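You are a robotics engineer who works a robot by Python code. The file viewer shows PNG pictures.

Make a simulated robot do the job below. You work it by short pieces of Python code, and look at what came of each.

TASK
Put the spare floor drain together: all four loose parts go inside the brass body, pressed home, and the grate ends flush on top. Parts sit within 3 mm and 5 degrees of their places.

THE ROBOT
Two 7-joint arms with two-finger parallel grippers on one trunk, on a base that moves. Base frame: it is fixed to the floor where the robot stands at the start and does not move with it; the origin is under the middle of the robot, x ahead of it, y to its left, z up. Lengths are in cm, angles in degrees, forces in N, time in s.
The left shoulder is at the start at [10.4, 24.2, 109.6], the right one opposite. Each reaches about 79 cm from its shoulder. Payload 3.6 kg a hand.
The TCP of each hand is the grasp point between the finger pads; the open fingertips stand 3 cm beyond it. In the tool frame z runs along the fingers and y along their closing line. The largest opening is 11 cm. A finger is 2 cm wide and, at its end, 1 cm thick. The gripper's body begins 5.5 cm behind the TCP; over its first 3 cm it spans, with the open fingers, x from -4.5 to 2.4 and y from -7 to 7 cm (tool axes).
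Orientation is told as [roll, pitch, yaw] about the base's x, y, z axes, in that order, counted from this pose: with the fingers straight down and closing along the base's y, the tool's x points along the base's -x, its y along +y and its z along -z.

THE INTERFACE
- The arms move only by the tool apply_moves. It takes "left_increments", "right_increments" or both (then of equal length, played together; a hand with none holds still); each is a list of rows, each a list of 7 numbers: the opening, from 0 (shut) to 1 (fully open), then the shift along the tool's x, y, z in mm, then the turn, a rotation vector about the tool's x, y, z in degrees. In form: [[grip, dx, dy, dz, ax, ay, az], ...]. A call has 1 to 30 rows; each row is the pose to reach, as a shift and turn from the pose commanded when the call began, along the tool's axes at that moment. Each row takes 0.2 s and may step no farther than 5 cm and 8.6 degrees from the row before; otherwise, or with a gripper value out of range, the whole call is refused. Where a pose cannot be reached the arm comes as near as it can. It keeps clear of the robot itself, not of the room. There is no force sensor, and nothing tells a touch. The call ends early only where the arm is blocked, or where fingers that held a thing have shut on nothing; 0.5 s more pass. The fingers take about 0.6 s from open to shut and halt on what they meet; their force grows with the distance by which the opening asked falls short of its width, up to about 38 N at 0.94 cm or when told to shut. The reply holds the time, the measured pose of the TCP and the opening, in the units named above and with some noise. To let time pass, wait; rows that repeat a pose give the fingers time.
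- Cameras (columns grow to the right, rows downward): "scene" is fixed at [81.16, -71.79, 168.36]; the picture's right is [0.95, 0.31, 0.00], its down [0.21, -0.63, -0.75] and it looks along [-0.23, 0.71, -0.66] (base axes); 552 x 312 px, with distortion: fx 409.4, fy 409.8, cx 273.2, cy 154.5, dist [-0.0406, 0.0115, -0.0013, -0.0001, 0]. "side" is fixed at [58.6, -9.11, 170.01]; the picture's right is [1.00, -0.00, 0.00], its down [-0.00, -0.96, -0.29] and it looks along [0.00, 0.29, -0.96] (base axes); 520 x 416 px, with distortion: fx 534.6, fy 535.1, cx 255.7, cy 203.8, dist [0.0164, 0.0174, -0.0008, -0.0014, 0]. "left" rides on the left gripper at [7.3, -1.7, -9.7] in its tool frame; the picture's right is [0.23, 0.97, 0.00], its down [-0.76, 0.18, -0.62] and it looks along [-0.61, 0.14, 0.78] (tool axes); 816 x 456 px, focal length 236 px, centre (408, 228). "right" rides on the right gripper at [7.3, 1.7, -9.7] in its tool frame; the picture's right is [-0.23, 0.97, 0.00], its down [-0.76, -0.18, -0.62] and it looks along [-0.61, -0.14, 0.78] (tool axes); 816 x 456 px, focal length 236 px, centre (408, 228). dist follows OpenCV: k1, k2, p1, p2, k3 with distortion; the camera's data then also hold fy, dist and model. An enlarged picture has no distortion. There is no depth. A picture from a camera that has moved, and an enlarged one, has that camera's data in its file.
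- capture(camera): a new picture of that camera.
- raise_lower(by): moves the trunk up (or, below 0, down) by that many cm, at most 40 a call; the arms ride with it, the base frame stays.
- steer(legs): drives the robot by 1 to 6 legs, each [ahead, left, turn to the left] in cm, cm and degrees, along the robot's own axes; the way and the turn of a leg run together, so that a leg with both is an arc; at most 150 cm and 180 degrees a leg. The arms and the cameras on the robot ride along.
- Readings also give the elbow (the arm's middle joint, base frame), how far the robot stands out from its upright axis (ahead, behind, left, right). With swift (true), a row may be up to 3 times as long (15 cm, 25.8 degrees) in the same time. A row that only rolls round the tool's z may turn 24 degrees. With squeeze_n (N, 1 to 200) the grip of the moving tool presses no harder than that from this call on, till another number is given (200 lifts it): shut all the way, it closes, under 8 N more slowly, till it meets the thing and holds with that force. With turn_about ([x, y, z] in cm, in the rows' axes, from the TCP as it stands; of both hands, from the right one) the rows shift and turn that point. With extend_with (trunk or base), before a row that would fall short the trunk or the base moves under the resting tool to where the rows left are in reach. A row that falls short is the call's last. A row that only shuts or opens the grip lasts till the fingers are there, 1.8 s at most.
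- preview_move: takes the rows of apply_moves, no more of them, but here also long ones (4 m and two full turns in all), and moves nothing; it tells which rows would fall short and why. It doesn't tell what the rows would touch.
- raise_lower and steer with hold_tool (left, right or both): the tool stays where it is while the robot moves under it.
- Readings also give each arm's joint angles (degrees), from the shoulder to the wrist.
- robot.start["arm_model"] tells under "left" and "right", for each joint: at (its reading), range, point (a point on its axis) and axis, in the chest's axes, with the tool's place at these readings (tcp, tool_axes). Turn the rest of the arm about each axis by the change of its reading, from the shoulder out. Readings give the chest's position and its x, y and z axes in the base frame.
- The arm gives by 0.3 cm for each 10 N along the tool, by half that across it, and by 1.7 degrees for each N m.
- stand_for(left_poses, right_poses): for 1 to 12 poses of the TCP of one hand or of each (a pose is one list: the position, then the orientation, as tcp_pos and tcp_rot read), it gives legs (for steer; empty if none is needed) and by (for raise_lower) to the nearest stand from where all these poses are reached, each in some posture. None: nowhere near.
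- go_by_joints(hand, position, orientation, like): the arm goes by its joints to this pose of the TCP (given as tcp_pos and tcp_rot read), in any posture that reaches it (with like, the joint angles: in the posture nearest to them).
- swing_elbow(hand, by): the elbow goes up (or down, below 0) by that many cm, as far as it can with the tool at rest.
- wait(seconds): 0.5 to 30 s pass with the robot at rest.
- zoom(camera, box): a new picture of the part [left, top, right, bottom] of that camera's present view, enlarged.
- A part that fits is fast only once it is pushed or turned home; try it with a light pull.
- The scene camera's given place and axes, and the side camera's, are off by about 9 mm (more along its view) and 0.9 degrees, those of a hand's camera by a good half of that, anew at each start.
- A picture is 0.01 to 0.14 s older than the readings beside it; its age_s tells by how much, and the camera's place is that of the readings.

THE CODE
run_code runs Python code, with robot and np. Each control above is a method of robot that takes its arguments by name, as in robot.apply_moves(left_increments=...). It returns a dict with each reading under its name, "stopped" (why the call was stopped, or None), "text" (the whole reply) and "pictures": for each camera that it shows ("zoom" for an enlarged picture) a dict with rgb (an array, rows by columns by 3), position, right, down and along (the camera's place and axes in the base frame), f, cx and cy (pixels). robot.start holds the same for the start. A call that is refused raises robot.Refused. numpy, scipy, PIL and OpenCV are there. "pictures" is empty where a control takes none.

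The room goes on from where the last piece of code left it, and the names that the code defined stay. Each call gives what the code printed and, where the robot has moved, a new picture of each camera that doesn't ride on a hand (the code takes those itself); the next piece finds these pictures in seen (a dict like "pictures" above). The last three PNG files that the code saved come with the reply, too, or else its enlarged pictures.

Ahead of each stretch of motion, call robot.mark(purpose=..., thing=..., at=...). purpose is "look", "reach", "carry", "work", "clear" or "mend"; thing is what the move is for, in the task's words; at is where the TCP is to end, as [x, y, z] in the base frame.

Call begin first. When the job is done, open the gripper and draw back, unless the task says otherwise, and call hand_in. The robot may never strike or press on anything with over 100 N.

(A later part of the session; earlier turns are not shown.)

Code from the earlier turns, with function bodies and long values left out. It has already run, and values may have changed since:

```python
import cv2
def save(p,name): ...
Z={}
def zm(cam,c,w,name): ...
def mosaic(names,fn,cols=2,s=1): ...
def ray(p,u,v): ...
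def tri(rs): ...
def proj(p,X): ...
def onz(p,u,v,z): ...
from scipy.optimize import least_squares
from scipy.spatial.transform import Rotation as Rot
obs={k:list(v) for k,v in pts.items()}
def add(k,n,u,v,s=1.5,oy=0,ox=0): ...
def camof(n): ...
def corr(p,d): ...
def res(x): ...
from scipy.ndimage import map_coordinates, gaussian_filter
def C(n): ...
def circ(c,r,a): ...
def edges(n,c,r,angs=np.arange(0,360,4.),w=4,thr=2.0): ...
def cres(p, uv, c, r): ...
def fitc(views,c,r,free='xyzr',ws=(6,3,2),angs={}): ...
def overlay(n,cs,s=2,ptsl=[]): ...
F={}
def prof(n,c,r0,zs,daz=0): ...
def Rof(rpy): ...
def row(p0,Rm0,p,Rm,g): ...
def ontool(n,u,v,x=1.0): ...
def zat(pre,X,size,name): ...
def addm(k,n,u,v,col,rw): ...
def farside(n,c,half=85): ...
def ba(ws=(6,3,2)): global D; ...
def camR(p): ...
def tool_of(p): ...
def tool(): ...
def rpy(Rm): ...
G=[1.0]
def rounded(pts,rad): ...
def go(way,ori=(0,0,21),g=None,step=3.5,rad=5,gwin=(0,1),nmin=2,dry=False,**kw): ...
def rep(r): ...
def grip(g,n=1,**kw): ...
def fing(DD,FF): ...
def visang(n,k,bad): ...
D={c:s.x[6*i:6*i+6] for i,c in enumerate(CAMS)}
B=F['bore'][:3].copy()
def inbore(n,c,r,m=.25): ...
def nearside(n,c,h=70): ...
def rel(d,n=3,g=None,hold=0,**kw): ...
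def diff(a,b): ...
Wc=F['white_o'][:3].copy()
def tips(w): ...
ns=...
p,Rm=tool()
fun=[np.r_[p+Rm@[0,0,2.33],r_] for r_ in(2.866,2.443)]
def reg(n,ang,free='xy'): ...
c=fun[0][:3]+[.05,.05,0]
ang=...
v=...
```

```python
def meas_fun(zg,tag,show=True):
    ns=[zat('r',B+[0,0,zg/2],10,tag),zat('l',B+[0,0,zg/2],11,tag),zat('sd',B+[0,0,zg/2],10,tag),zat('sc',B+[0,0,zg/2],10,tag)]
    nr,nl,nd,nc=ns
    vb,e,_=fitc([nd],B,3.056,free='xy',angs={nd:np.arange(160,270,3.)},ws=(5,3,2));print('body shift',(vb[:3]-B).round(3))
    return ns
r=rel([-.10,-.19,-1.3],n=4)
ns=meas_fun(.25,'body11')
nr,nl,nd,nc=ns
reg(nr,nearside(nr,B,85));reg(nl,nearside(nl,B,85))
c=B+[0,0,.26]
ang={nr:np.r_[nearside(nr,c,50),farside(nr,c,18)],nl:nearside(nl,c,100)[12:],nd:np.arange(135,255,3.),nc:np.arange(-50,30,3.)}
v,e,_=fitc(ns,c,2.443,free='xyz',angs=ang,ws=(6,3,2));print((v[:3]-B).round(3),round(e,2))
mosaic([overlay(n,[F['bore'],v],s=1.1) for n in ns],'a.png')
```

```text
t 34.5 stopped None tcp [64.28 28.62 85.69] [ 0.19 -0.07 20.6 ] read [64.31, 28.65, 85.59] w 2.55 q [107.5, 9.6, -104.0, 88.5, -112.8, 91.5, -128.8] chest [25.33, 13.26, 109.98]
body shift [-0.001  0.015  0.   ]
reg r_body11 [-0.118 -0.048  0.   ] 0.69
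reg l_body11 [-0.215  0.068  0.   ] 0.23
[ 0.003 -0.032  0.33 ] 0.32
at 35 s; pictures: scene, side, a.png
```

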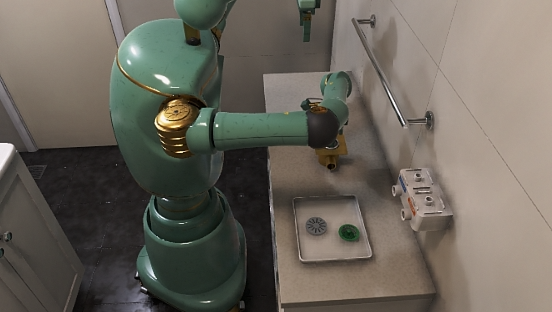

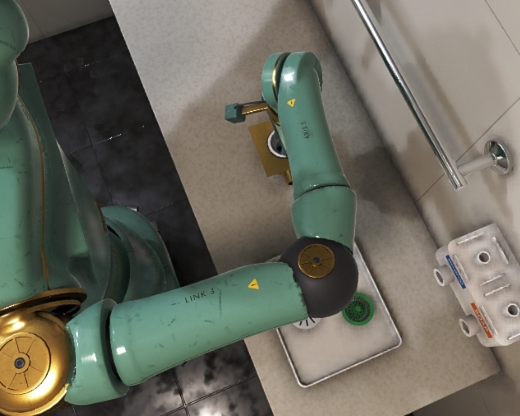

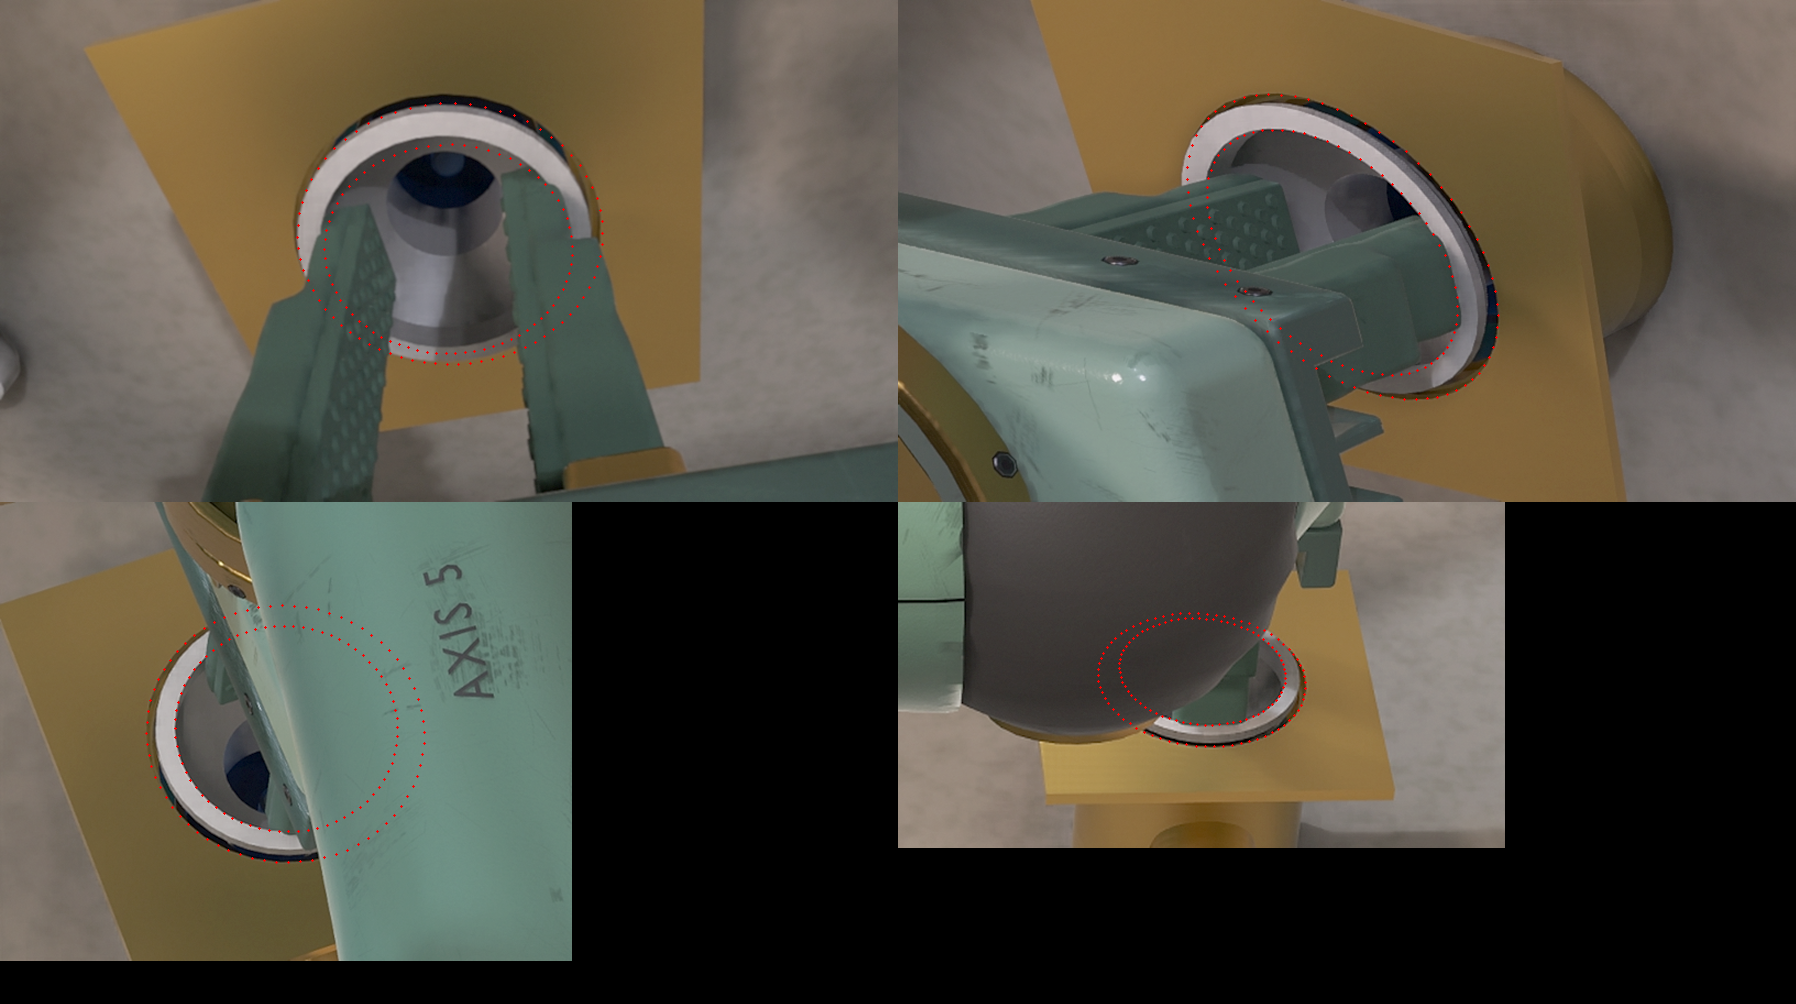

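```python
r=rel([0,.02,-1.85],n=6)
def fun_state(tag,zg):
    ns=meas_fun(zg,tag);nr,nl,nd,nc=ns
    Z[nl]['position']=Z[nl]['position']+[-.2,.07,0]
    reg(nr,nearside(nr,B,85));reg(nl,nearside(nl,B,85))
    c=B+[0,0,zg]
    mosaic([overlay(n,[F['bore'],np.r_[c,2.443],np.r_[c-[0,0,1.92],1.3]],s=1.1) for n in ns],'a.png')
    return ns
ns=fun_state('body12',-1.5)
zm('right',(403,185),230,'r_e');mosaic([diff('r_d','r_e')],'b.png')
```

```text
t 36.0 stopped None tcp [64.33 28.6  84.01] [ 0.05 -0.04 20.52] read [64.35, 28.75, 83.81] w 2.55 q [105.6, 9.1, -104.9, 87.6, -113.7, 89.8, -128.2] chest [25.3, 13.25, 109.98]
body shift [-0.002  0.006  0.   ]
reg r_body12 [-0.039  0.124  0.   ] 0.52
reg l_body12 [-0.003  0.003  0.   ] 0.25
at 36 s; pictures: scene, side, a.png, b.png
```

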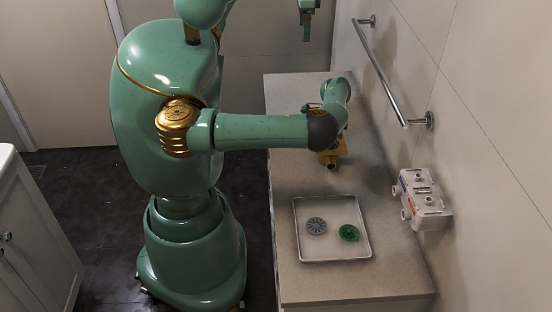

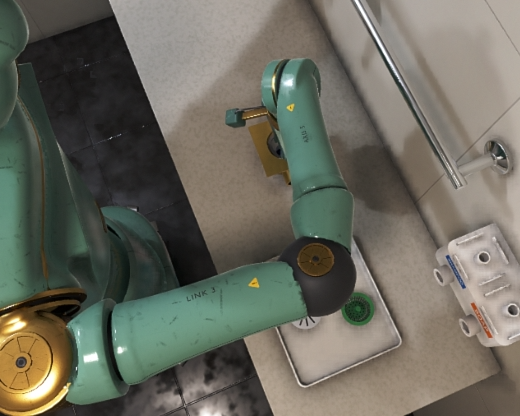

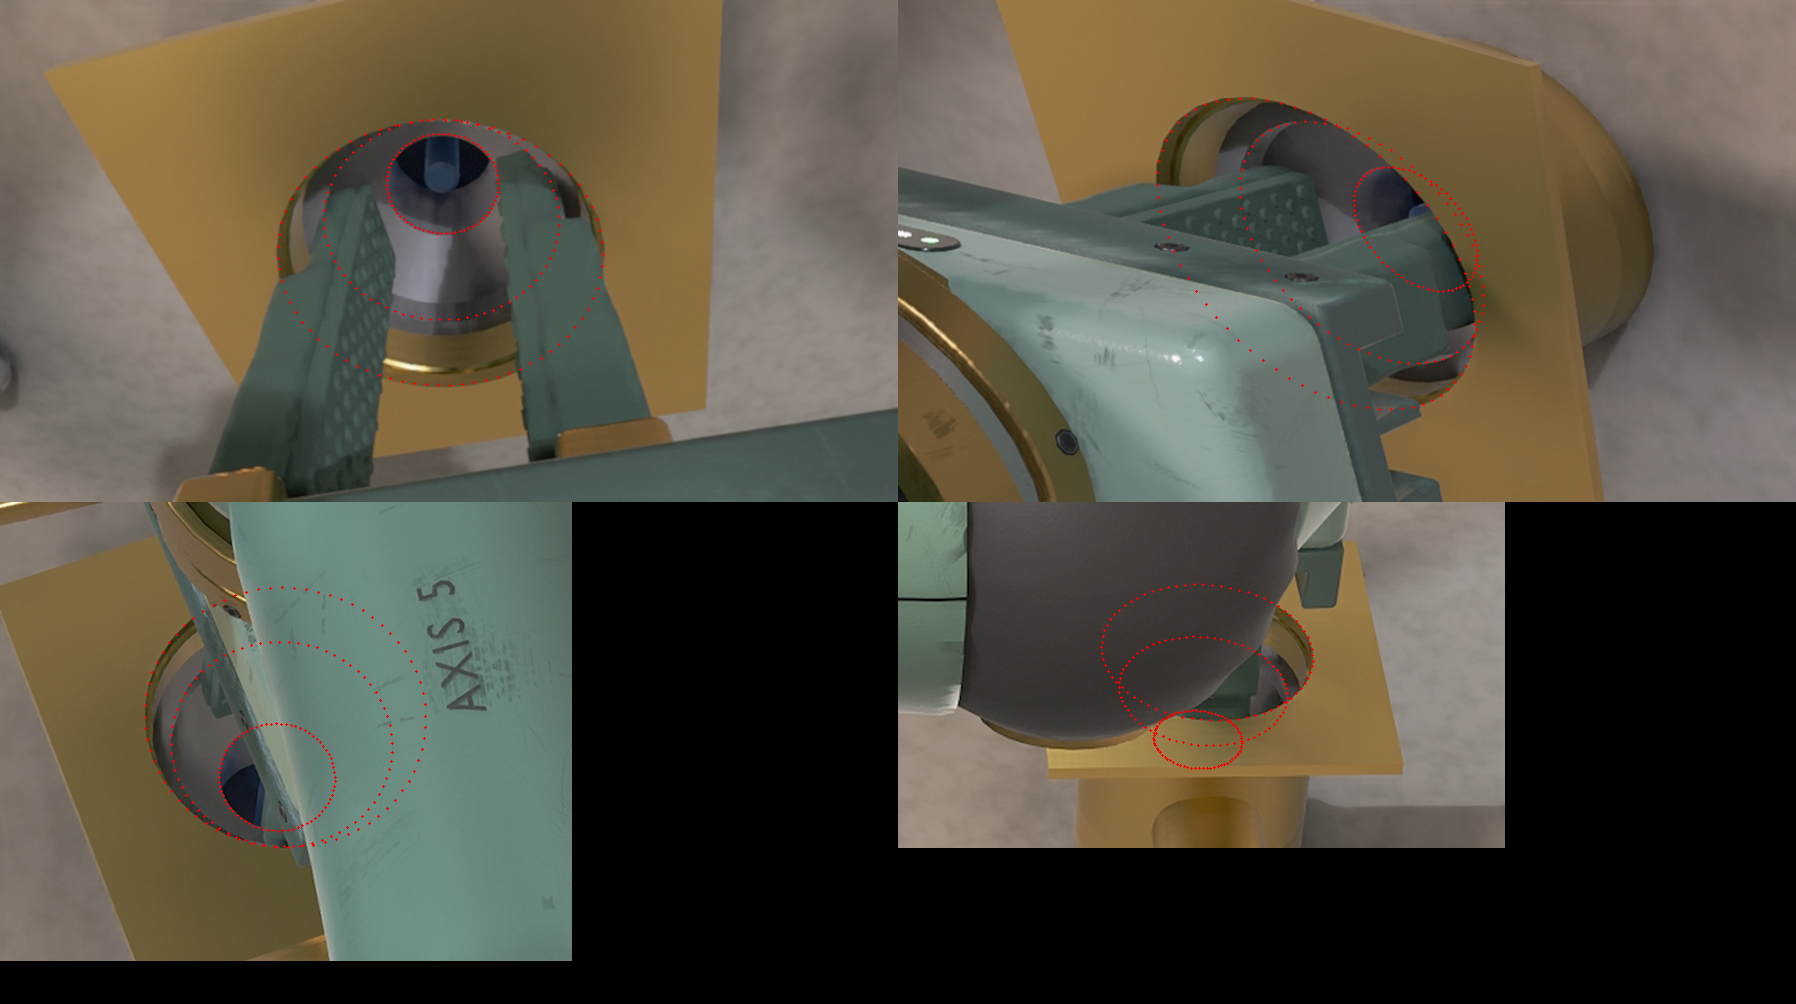

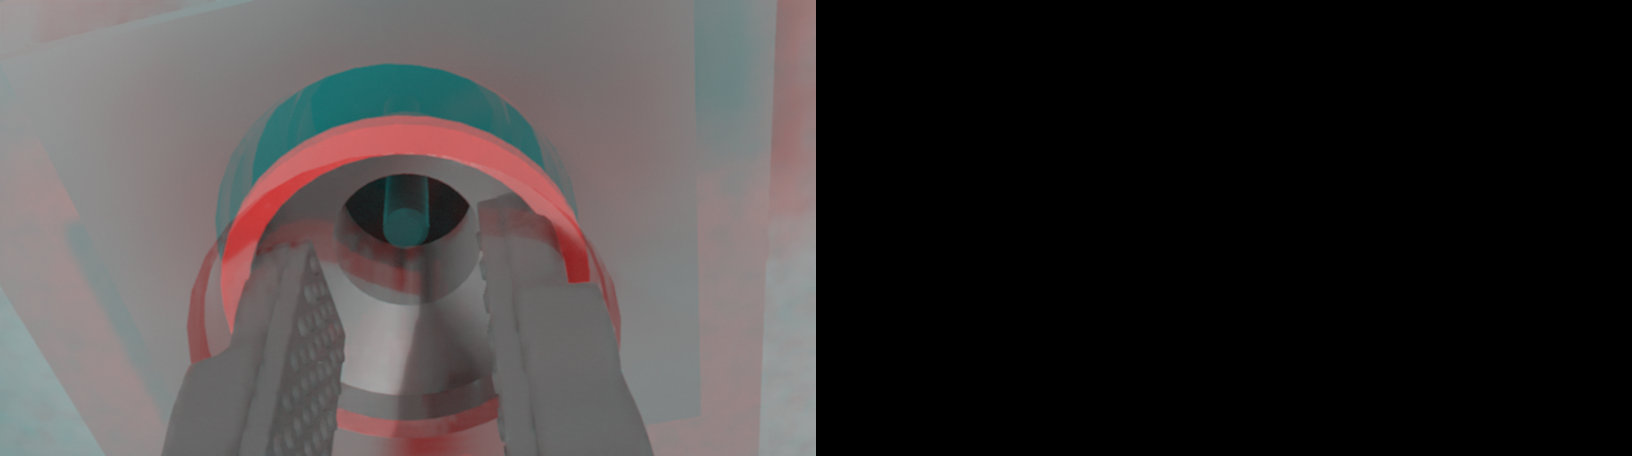

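```python
def fun_fit(ns,zg):
    nr,nl,nd,nc=ns;c=B+[0,0,zg]
    ang={nr:farside(nr,c,20),nl:farside(nl,c,70)[:22],nd:np.arange(135,235,3.),nc:np.arange(-5,50,3.)}
    v,e,_=fitc(ns,c,2.443,free='xyz',angs=ang,ws=(5,3,2));print('funnel rim',(v[:3]-B).round(3),round(e,2))
fun_fit(ns,-1.5)
for n in['sc_white','l_white1','r_white2']: print(n,[(float(a),float(b)) for a,b in prof(n,F['white_o'][:3],2.866,np.arange(.2,-1,-.02),180)[0]])
robot.mark(purpose='work',thing='press the white funnel home',at=list(B+[0,0,.7]))
r=rel([0,0,-1.0],n=4,hold=1)
ns=fun_state('body13',-1.55);fun_fit(ns,-1.55)
zm('right',(403,185),230,'r_f');mosaic([diff('r_e','r_f')],'b.png',cols=1)
```

```text
funnel rim [-0.003 -0.005 -1.418] 0.24
sc_white [(0.1, 1.2), (-0.02, 26.6), (-0.14, 1.2), (-0.2, 2.0), (-0.32, 32.3), (-0.42, 18.5), (-0.52, 0.9)]
l_white1 [(0.02, 27.5), (-0.3, 43.9), (-0.42, 35.4), (-0.54, 4.8), (-0.64, 1.4), (-0.76, 15.9), (-0.84, 1.4), (-0.88, 1.4), (-0.96, 1.2)]
r_white2 [(0.0, 19.8), (-0.32, 42.3), (-0.42, 33.7), (-0.56, 8.8), (-0.7, 9.1)]
t 37.0 stopped None tcp [64.26 28.61 83.95] [ 0.23 -0.26 20.46] read [64.33, 28.73, 83.8] w 2.58 q [105.5, 9.1, -105.0, 87.3, -113.8, 89.6, -128.3] chest [25.11, 13.38, 110.16]
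body shift [-0.004  0.005  0.   ]
reg r_body13 [0.036 0.096 0.   ] 0.46
reg l_body13 [ 0.269 -0.107  0.   ] 0.26
funnel rim [-0.003 -0.01  -1.472] 0.26
at 37 s; pictures: scene, side, a.png, b.png
```

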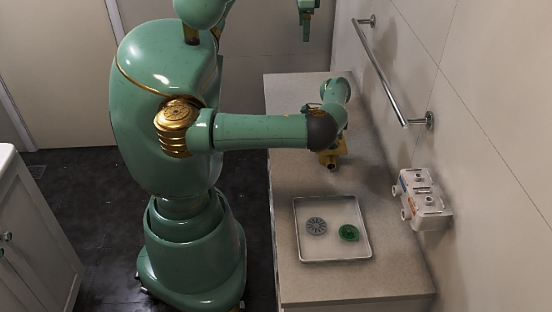

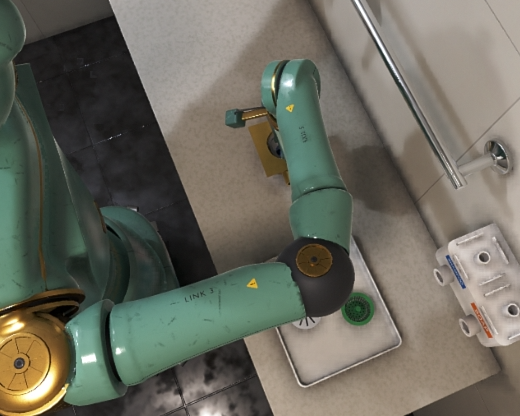

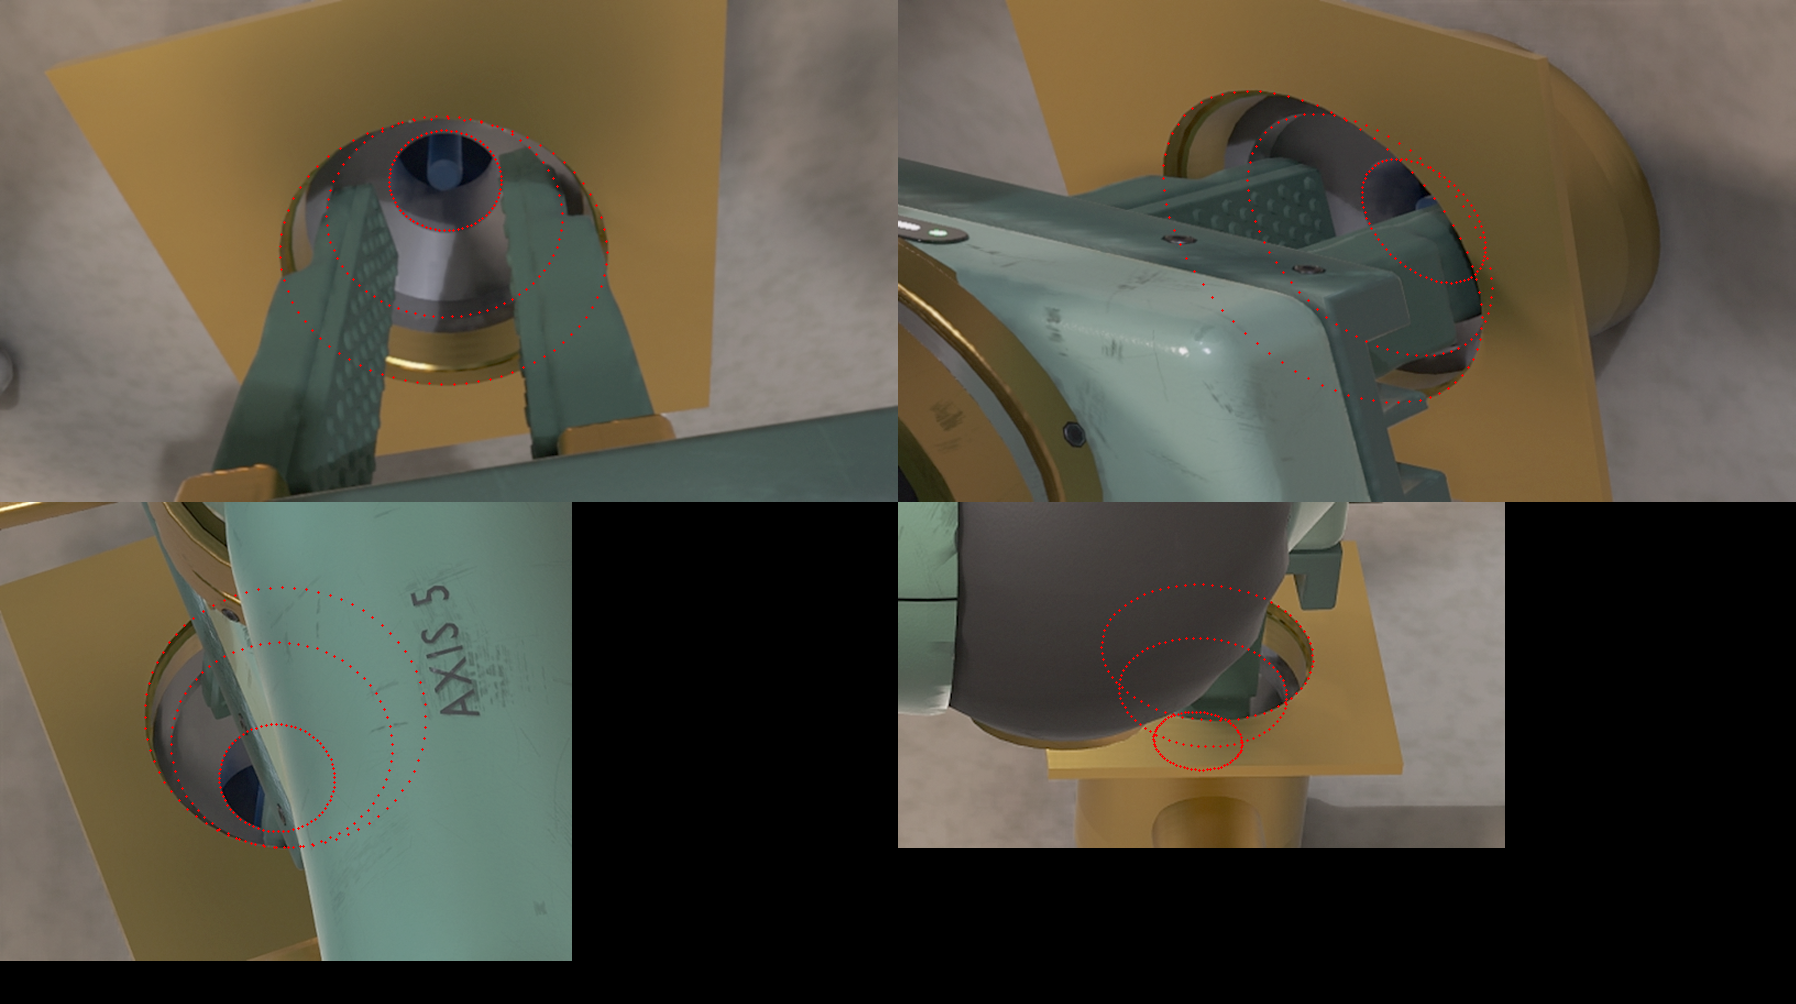

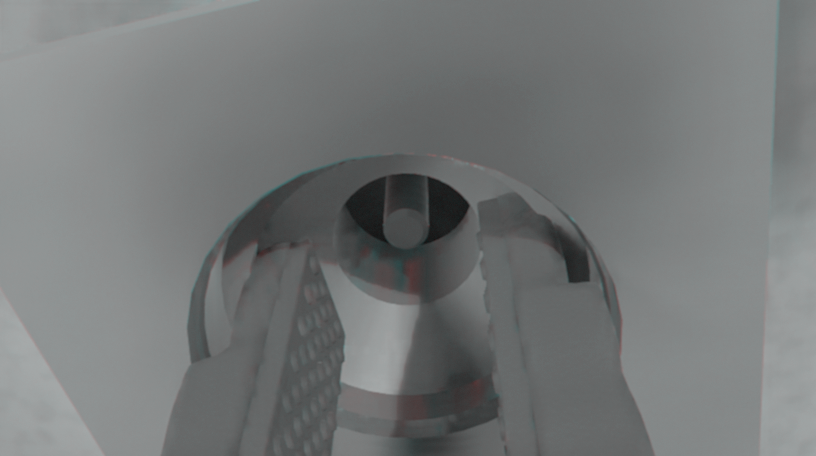

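```python
robot.mark(purpose='work',thing='light pull on the white funnel',at=list(B+[0,0,1.0]))
zat('sc',B-[0,0,3],14,'a')
r=rel([0,0,1.35],n=5)
zat('sc',B-[0,0,3],14,'b');zm('right',(403,185),230,'r_g')
mosaic([diff('sc_a','sc_b'),diff('r_f','r_g')],'b.png',s=1.1)
```

```text
t 38.2 stopped None tcp [64.27 28.63 83.95] [ 0.17 -0.13 20.5 ] read [64.34, 28.74, 83.81] w 2.59 q [105.8, 9.2, -105.0, 87.8, -113.7, 89.7, -128.0] chest [25.36, 13.26, 110.01]
at 38 s; pictures: scene, side, b.png
```

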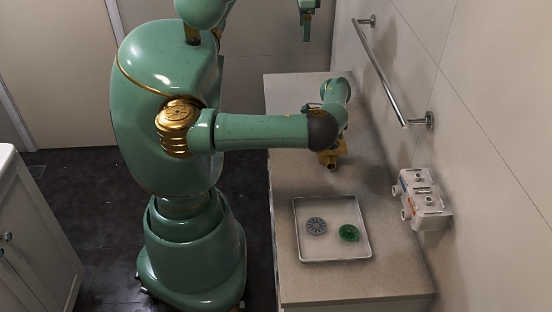

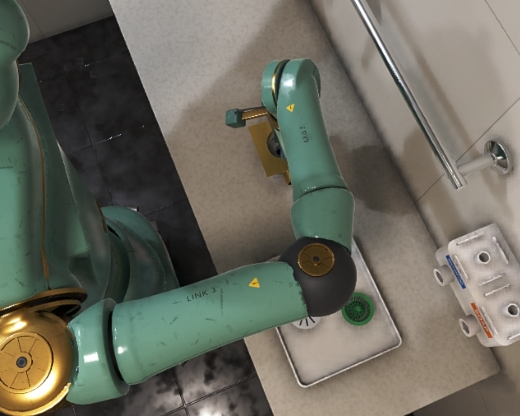

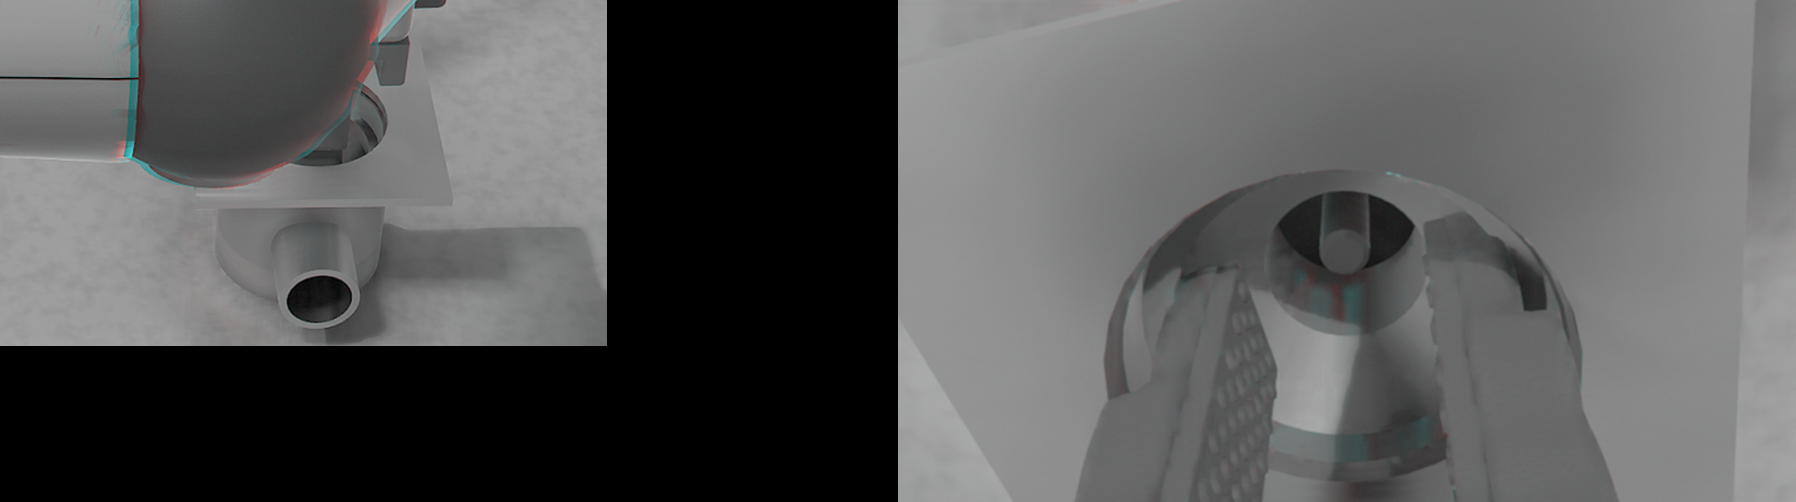

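```python
robot.mark(purpose='clear',thing='white funnel',at=list(B+[0,0,6]))
r=robot.apply_moves(right_increments=[[.2,0,0,1.5,0,0,0],[.15,0,0,1.5,0,0,0]]);G[0]=.15;rep(r)
Gc=F['green_o'][:3].copy()
gp,_=tri([ray(C(n),u,v) for n,u,v in obs['green_post']]);print('post top',gp)
c=Gc-[0,0,1.15];vs=['sc_green','r_green','r_green1','r_green2']
robot.mark(purpose='reach',thing='green strainer basket, by its post',at=[Gc[0],Gc[1],gp[2]+1.9])
p,_=tool()
r=go([[p[0],p[1],89.5],[Gc[0],Gc[1],88],[Gc[0],Gc[1],gp[2]+4.0]],g=.111,step=4.5,rad=5,gwin=(.3,.35))
ns=[zat('r',Gc,9,'green14'),zat('sc',Gc,9,'green14')]
p,Rm=tool()
v,e,_=fitc([ns[0]],Gc,2.214,free='xyz',angs={ns[0]:nearside(ns[0],Gc,100)},ws=(8,3,2));print(v,e,Rm.T@(v[:3]-p))
v2,e,_=fitc([ns[0]],Gc,2.214,free='xy',angs={ns[0]:nearside(ns[0],Gc,100)},ws=(8,3,2));print(v2,e,Rm.T@(v2[:3]-p))
mosaic([overlay(n,[F['green_o'],F['green_i']],s=1.1,ptsl=tips(1.22)) for n in ns],'a.png')
ns=[zat('l',B,10,'body14'),zat('sd',B,8,'body14')]
mosaic([overlay(n,[F['bore'],np.r_[B-[0,0,1.48],2.443]],s=1.1) for n in ns],'b.png')
```

```text
t 38.8 stopped None tcp [64.19 28.72 84.03] [ 0.18 -0.15 20.52] read [64.29, 28.58, 83.98] w 1.67 q [105.9, 9.1, -105.0, 87.8, -113.6, 89.7, -128.0] chest [25.32, 13.25, 110.04]
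post top [76.75331588  0.09094723 78.1809639 ]
t 41.9 stopped None tcp [76.91  0.11 82.22] [-0.04  0.05 21.14] read [77.04, 0.07, 82.23] w 1.23 q [109.5, 54.6, -113.5, 100.4, -114.4, 84.4, -159.4] chest [25.49, 13.38, 110.08]
[76.62697059  0.15434327 77.57697426  2.214     ] 0.22712020020269302 [0.24102227 0.14638387 4.6384674 ]
[76.62657925  0.15436764 77.57927478  2.214     ] 0.2317768890610462 [0.2413803  0.14654628 4.63616705]
at 42 s; pictures: scene, side, a.png, b.png
```

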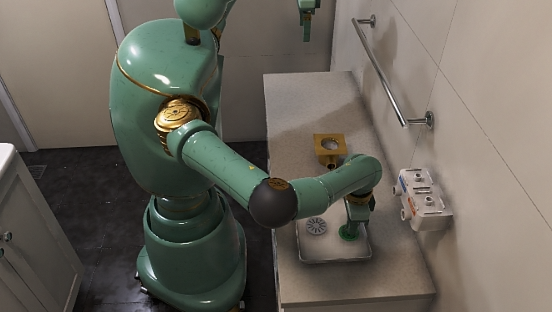

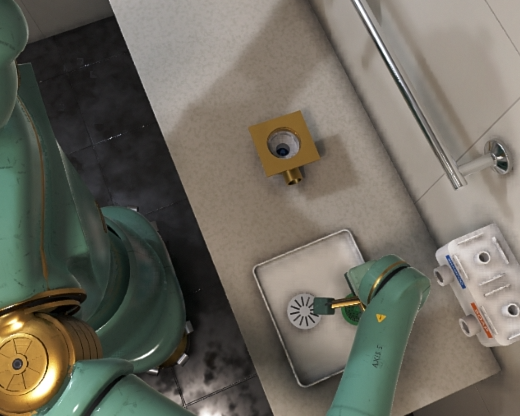

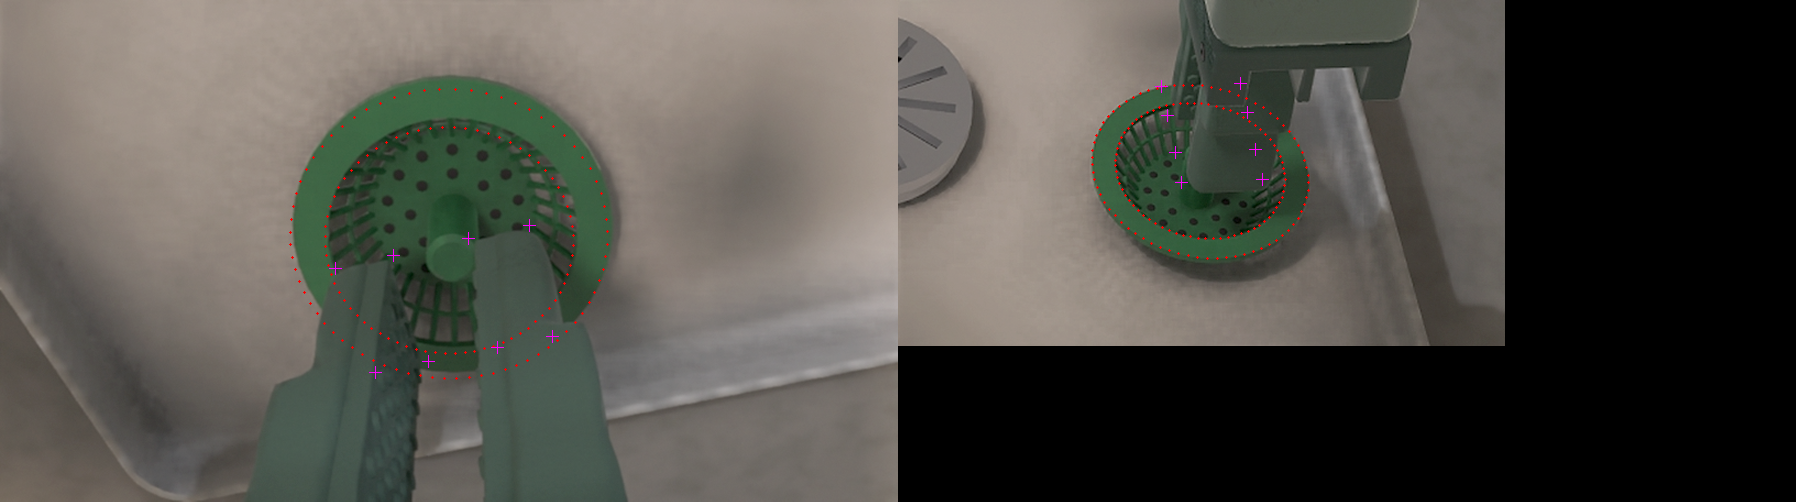

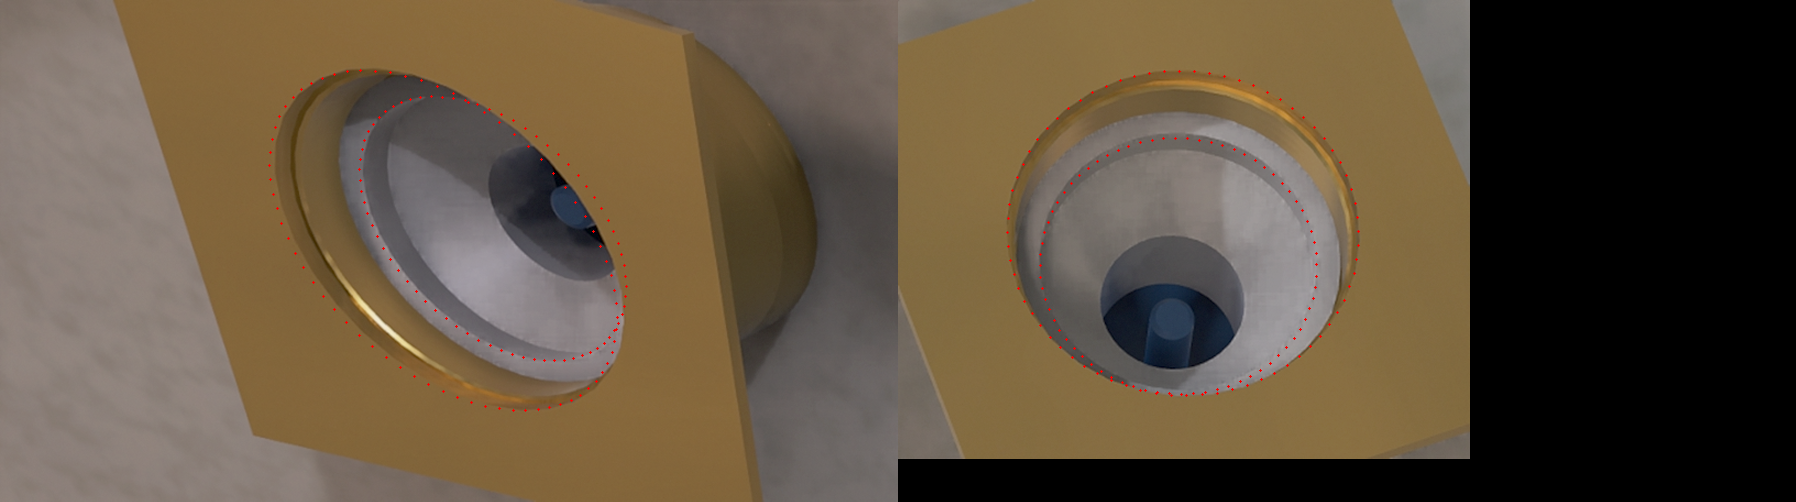

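```python
zat('sc',B,7,'body14')
ns=['l_body14','sd_body14','sc_body14']
for n in ns: reg(n,np.arange(0,360,4.),free='xyz' if n[0]=='l' else 'xy')
def fit3(vs,c,r,angs,ws=(6,3,2),tilt=True):
    x=np.r_[c,0,0]
    def pts3(x,a):
        X=circ([0,0,0],r,a);return X@Rot.from_rotvec(np.radians([x[3],x[4],0])).as_matrix().T+x[:3]
    E={n:edges(n,c,r,angs[n],ws[0]) for n in vs}
    def f(x):
        o=[]
        for n in vs:
            q=proj(C(n),pts3(x,np.arange(0,360,.5)));t=np.roll(q,-1,0)-np.roll(q,1,0);t/=np.linalg.norm(t,axis=1)[:,None]
            i=np.linalg.norm(E[n][:,None]-q[None],axis=2).argmin(1);d=E[n]-q[i];o.append(d[:,0]*t[i,1]-d[:,1]*t[i,0])
        return np.concatenate(o)
    s=least_squares(f,x,loss='soft_l1',f_scale=.7);s=least_squares(f,s.x,loss='cauchy',f_scale=.7)
    print('centre',(s.x[:3]-B).round(3),'tilt',s.x[3:].round(2),'res',np.median(abs(s.fun)).round(2));return s.x
c=B-[0,0,1.42]
x=fit3(ns,c,2.443,{n:inbore(n,c,2.443) for n in ns})
c2=c-[0,0,1.92]
x2=fit3(ns[:2],c2,1.3,{n:inbore(n,c2,1.3) for n in ns})
mosaic([overlay(n,[F['bore'],np.r_[B-[0,0,1.48],2.443]],s=1.1) for n in ns],'b.png')
```

```text
reg l_body14 [ 0.11  -0.107 -0.037] 0.36
reg sd_body14 [ 0.004 -0.008  0.   ] 0.24
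reg sc_body14 [ 0.019 -0.001  0.   ] 0.47
centre [-0.013  0.022 -1.367] tilt [0.56 0.41] res 0.27
centre [-0.014  0.043 -3.29 ] tilt [-0.82  1.3 ] res 0.25
at 42 s; pictures: b.png
```

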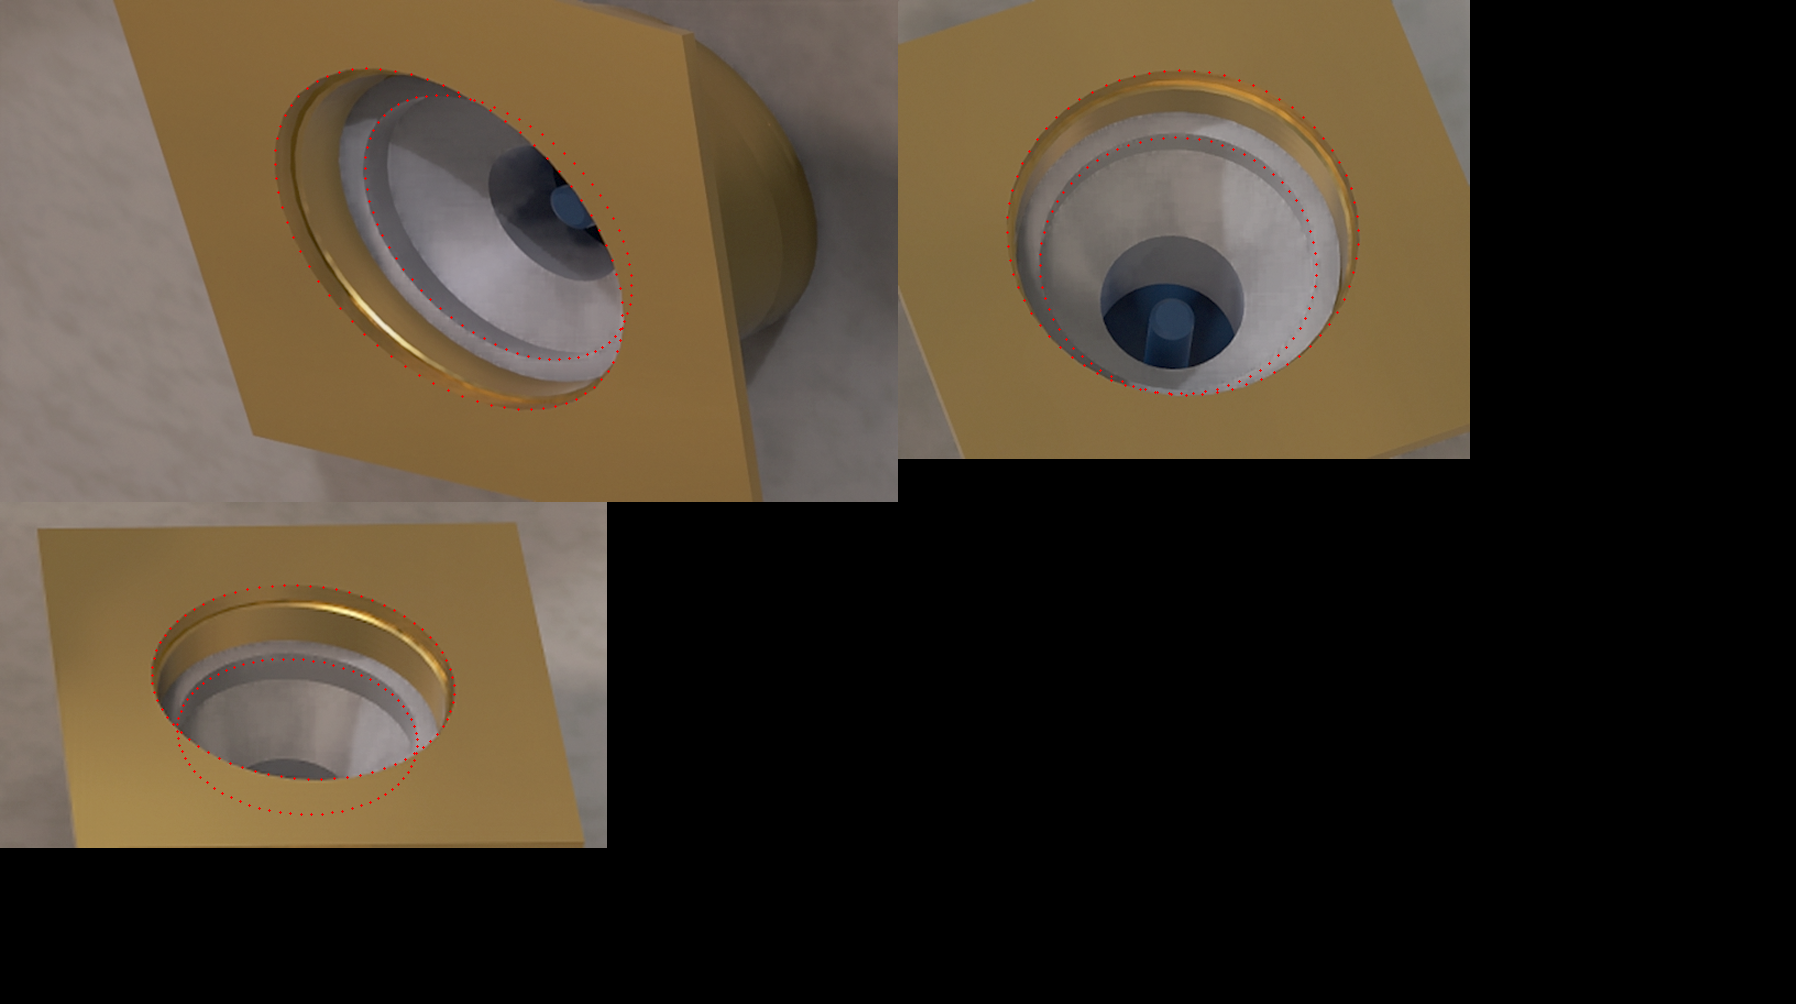

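```python
zat('sd',B+[0,0,-1.55/2],10,'n');zat('sc',B+[0,0,-1.55/2],10,'n')
def crop(n,box,s):
    im=Z[n]['rgb'][box[1]:box[3],box[0]:box[2]];im=cv2.resize(im,None,fx=s,fy=s,interpolation=cv2.INTER_CUBIC);im=(255*(im/255.)**.6).astype(np.uint8)
    for c in [np.r_[B-[0,0,1.37],2.443],np.r_[B-[0,0,1.37+1.92],1.3],F['bore']]:
        for q in (proj(C(n),circ(c[:3],c[3],np.arange(0,360,6.)))-box[:2])*s: cv2.circle(im,(int(q[0]),int(q[1])),1,(255,0,0),-1)
    Z['c_'+n]={'rgb':im};return 'c_'+n
mosaic([crop(n,(120,110,300,330),3) for n in('sd_body12','sd_body13','sd_n')]+[crop(n,(280,80,390,205),5) for n in('sc_body12','sc_body13','sc_n')],'b.png',cols=3)
```

```text
at 42 s; pictures: b.png
```

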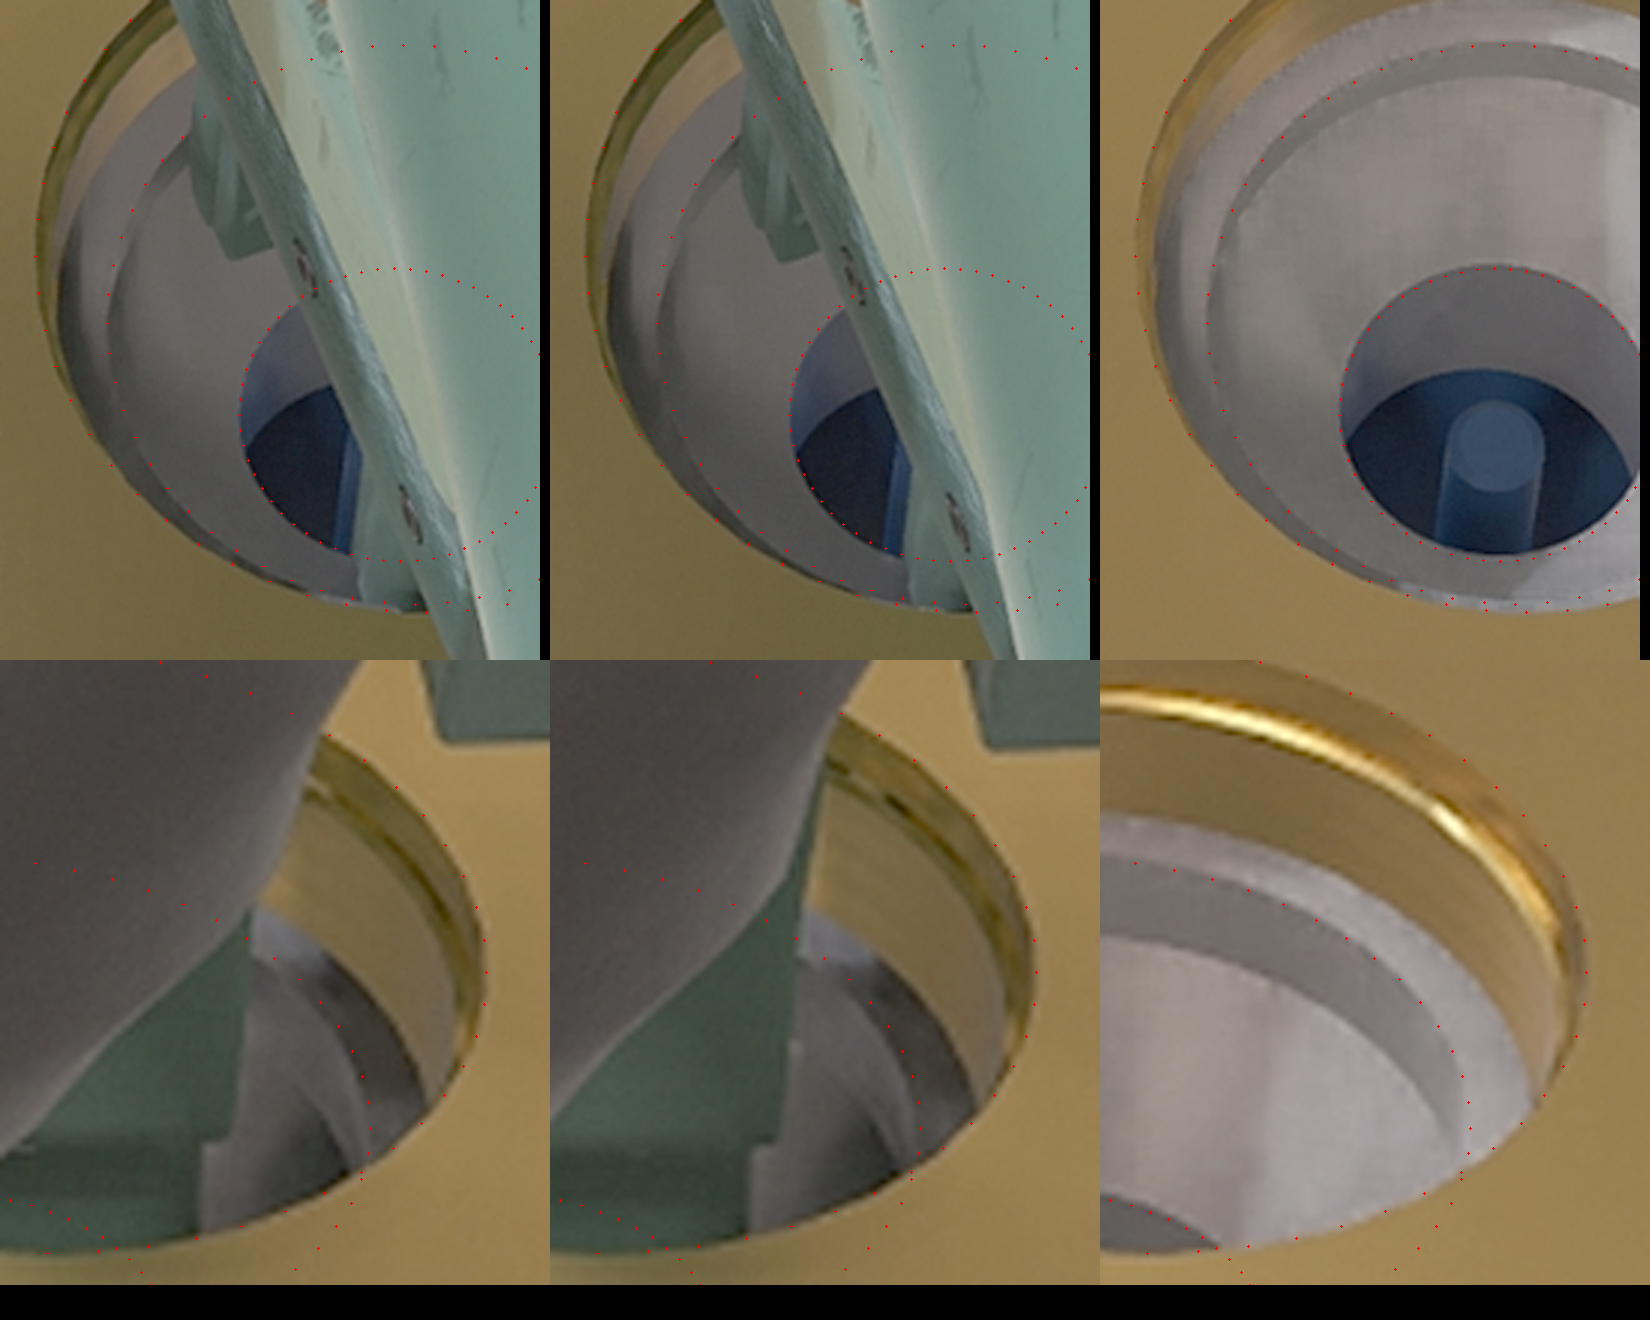

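```python
CORN=circ(B,7.069,19.30+135-90*np.arange(4.))
def sample_edges(n,X,T,w):
    p=C(n);im=gaussian_filter(p['rgb'].astype(float),(0.8,0.8,0))
    uv=proj(p,X);t=proj(p,X+.02*T)-uv;t/=np.linalg.norm(t,axis=1)[:,None];nn=np.stack([t[:,1],-t[:,0]],1)
    ss=np.arange(-w,w+.01,.125);xy=uv[:,None]+ss[None,:,None]*nn[:,None]
    ok=(xy.min((1,2))>2)&(xy[...,0].max(1)<im.shape[1]-3)&(xy[...,1].max(1)<im.shape[0]-3)
    v=np.stack([map_coordinates(im[...,k],[xy[...,1]-.5,xy[...,0]-.5],order=3,prefilter=False) for k in range(3)],-1)
    g=np.linalg.norm(np.gradient(v,axis=1),axis=2)*8;i=g.argmax(1);ok&=(i>0)&(i<len(ss)-1)&(g.max(1)>4)
    return xy[np.arange(len(i)),i],nn,ok
def reg6(n,bang=None,ws=(9,4,2),sides=(0,2,1)):
    bang=nearside(n,B,85) if bang is None else bang
    X=[circ(B,3.056,bang)];T=[circ([0,0,0],1,bang+90)]
    for k in sides:
        a,b=CORN[k],CORN[(k+1)%4];s=np.linspace(.03,.97,30) if k!=1 else np.r_[np.linspace(.03,.2,8),np.linspace(.46,.54,6)]
        X.append(a+s[:,None]*(b-a));T.append(np.tile((b-a)/10,(len(s),1)))
    X=np.vstack(X);T=np.vstack(T);raw=Z[n].get('raw',Z[n]);x=np.zeros(6)
    def mk(x):
        q=dict(raw);Rr=Rot.from_rotvec(np.radians(x[3:])).as_matrix();q['position']=raw['position']+x[:3];q['raw']=raw
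        for k in('right','down','along'):q[k]=Rr@raw[k]
        return q
    for w in ws:
        e,nn,ok=sample_edges(n,X,T,w)
        f=lambda x:np.r_[((proj(corr(mk(x),D[camof(n)]),X)-e)*nn).sum(1)[ok],x[3:]/.15]
        s=least_squares(f,x,loss='soft_l1',f_scale=.5);x=s.x;Z[n]=mk(x)
    return x,np.median(abs(s.fun))
for n in['r_body5','r_body6','r_body7','r_body8','r_body10','r_body11','r_body12','r_body13']:
    x,e=reg6(n);p_,R_=tool_of(Z[n]);print(n,x.round(2),round(e,2),'tcp-B',(p_-B).round(3),rpy(R_).round(2))
reg('l_body8',nearside('l_body8',B,100),free='xyz')
ns=['r_body8','l_body8','sd_body8'];c=B-[0,0,3.83]
x=fit3(ns,c,2.114,{n:(inbore(n,c,2.114) if n[0]!='s' else np.arange(95,200,3.)) for n in ns},ws=(4,))
def crop(n,box,s,cs):
    im=Z[n]['rgb'][box[1]:box[3],box[0]:box[2]];im=cv2.resize(im,None,fx=s,fy=s,interpolation=cv2.INTER_CUBIC);im=(255*(im/255.)**.5).astype(np.uint8)
    for c in cs:
        for q in (proj(C(n),circ(c[:3],c[3],np.arange(0,360,10.)))-box[:2])*s: cv2.circle(im,(int(q[0]),int(q[1])),1,(255,0,0),-1)
    Z['c_'+n]={'rgb':im};return 'c_'+n
cs=[np.r_[x[:3],2.114],np.r_[x[:3],2.323],np.r_[x[:3]-[0,0,.12],.4],F['bore']]
mosaic([crop('r_body7',(290,110,520,230),3.5,cs),crop('r_body8',(290,130,520,280),3.5,cs),crop('sd_body7',(130,180,330,330),3.5,cs),crop('sd_body8',(130,180,330,330),3.5,cs)],'b.png')
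```

```text
r_body5 [-0.02  0.01 -0.01  0.04 -0.05  0.06] 0.15 tcp-B [-0.114  0.014  5.888] [ 0.07 -0.38 21.06]
r_body6 [ 0.07 -0.06 -0.04 -0.02 -0.01  0.06] 0.2 tcp-B [-0.017  0.102 -2.275] [-2.000e-02 -3.100e-01  2.107e+01]
r_body7 [ 0.02  0.05 -0.16 -0.01 -0.15  0.03] 0.23 tcp-B [ 0.009  0.056 -2.532] [ 0.1  -0.05 21.03]
r_body8 [-0.13  0.08 -0.12  0.05 -0.28 -0.02] 0.17 tcp-B [0.026 0.039 5.876] [2.000e-02 6.000e-02 2.103e+01]
r_body10 [-0.04 -0.02 -0.08 -0.   -0.26  0.03] 0.19 tcp-B [0.012 0.186 3.788] [-0.03 -0.25 20.56]
r_body11 [-0.19 -0.09 -0.07  0.53 -0.83 -0.14] 0.6 tcp-B [-0.266 -0.149  2.612] [ 0.4  -1.04 20.46]
r_body12 [ 0.02 -0.01 -0.1   0.02 -0.09  0.07] 0.23 tcp-B [-0.067  0.018  0.788] [ 0.03 -0.13 20.59]
r_body13 [ 0.01 -0.01 -0.07 -0.04 -0.06  0.15] 0.19 tcp-B [-0.066  0.003  0.754] [ 0.17 -0.31 20.61]
reg l_body8 [-0.127  0.001 -0.158] 0.24
centre [ 0.02  -0.037 -3.803] tilt [0.96 1.27] res 0.37
at 42 s; pictures: b.png
```

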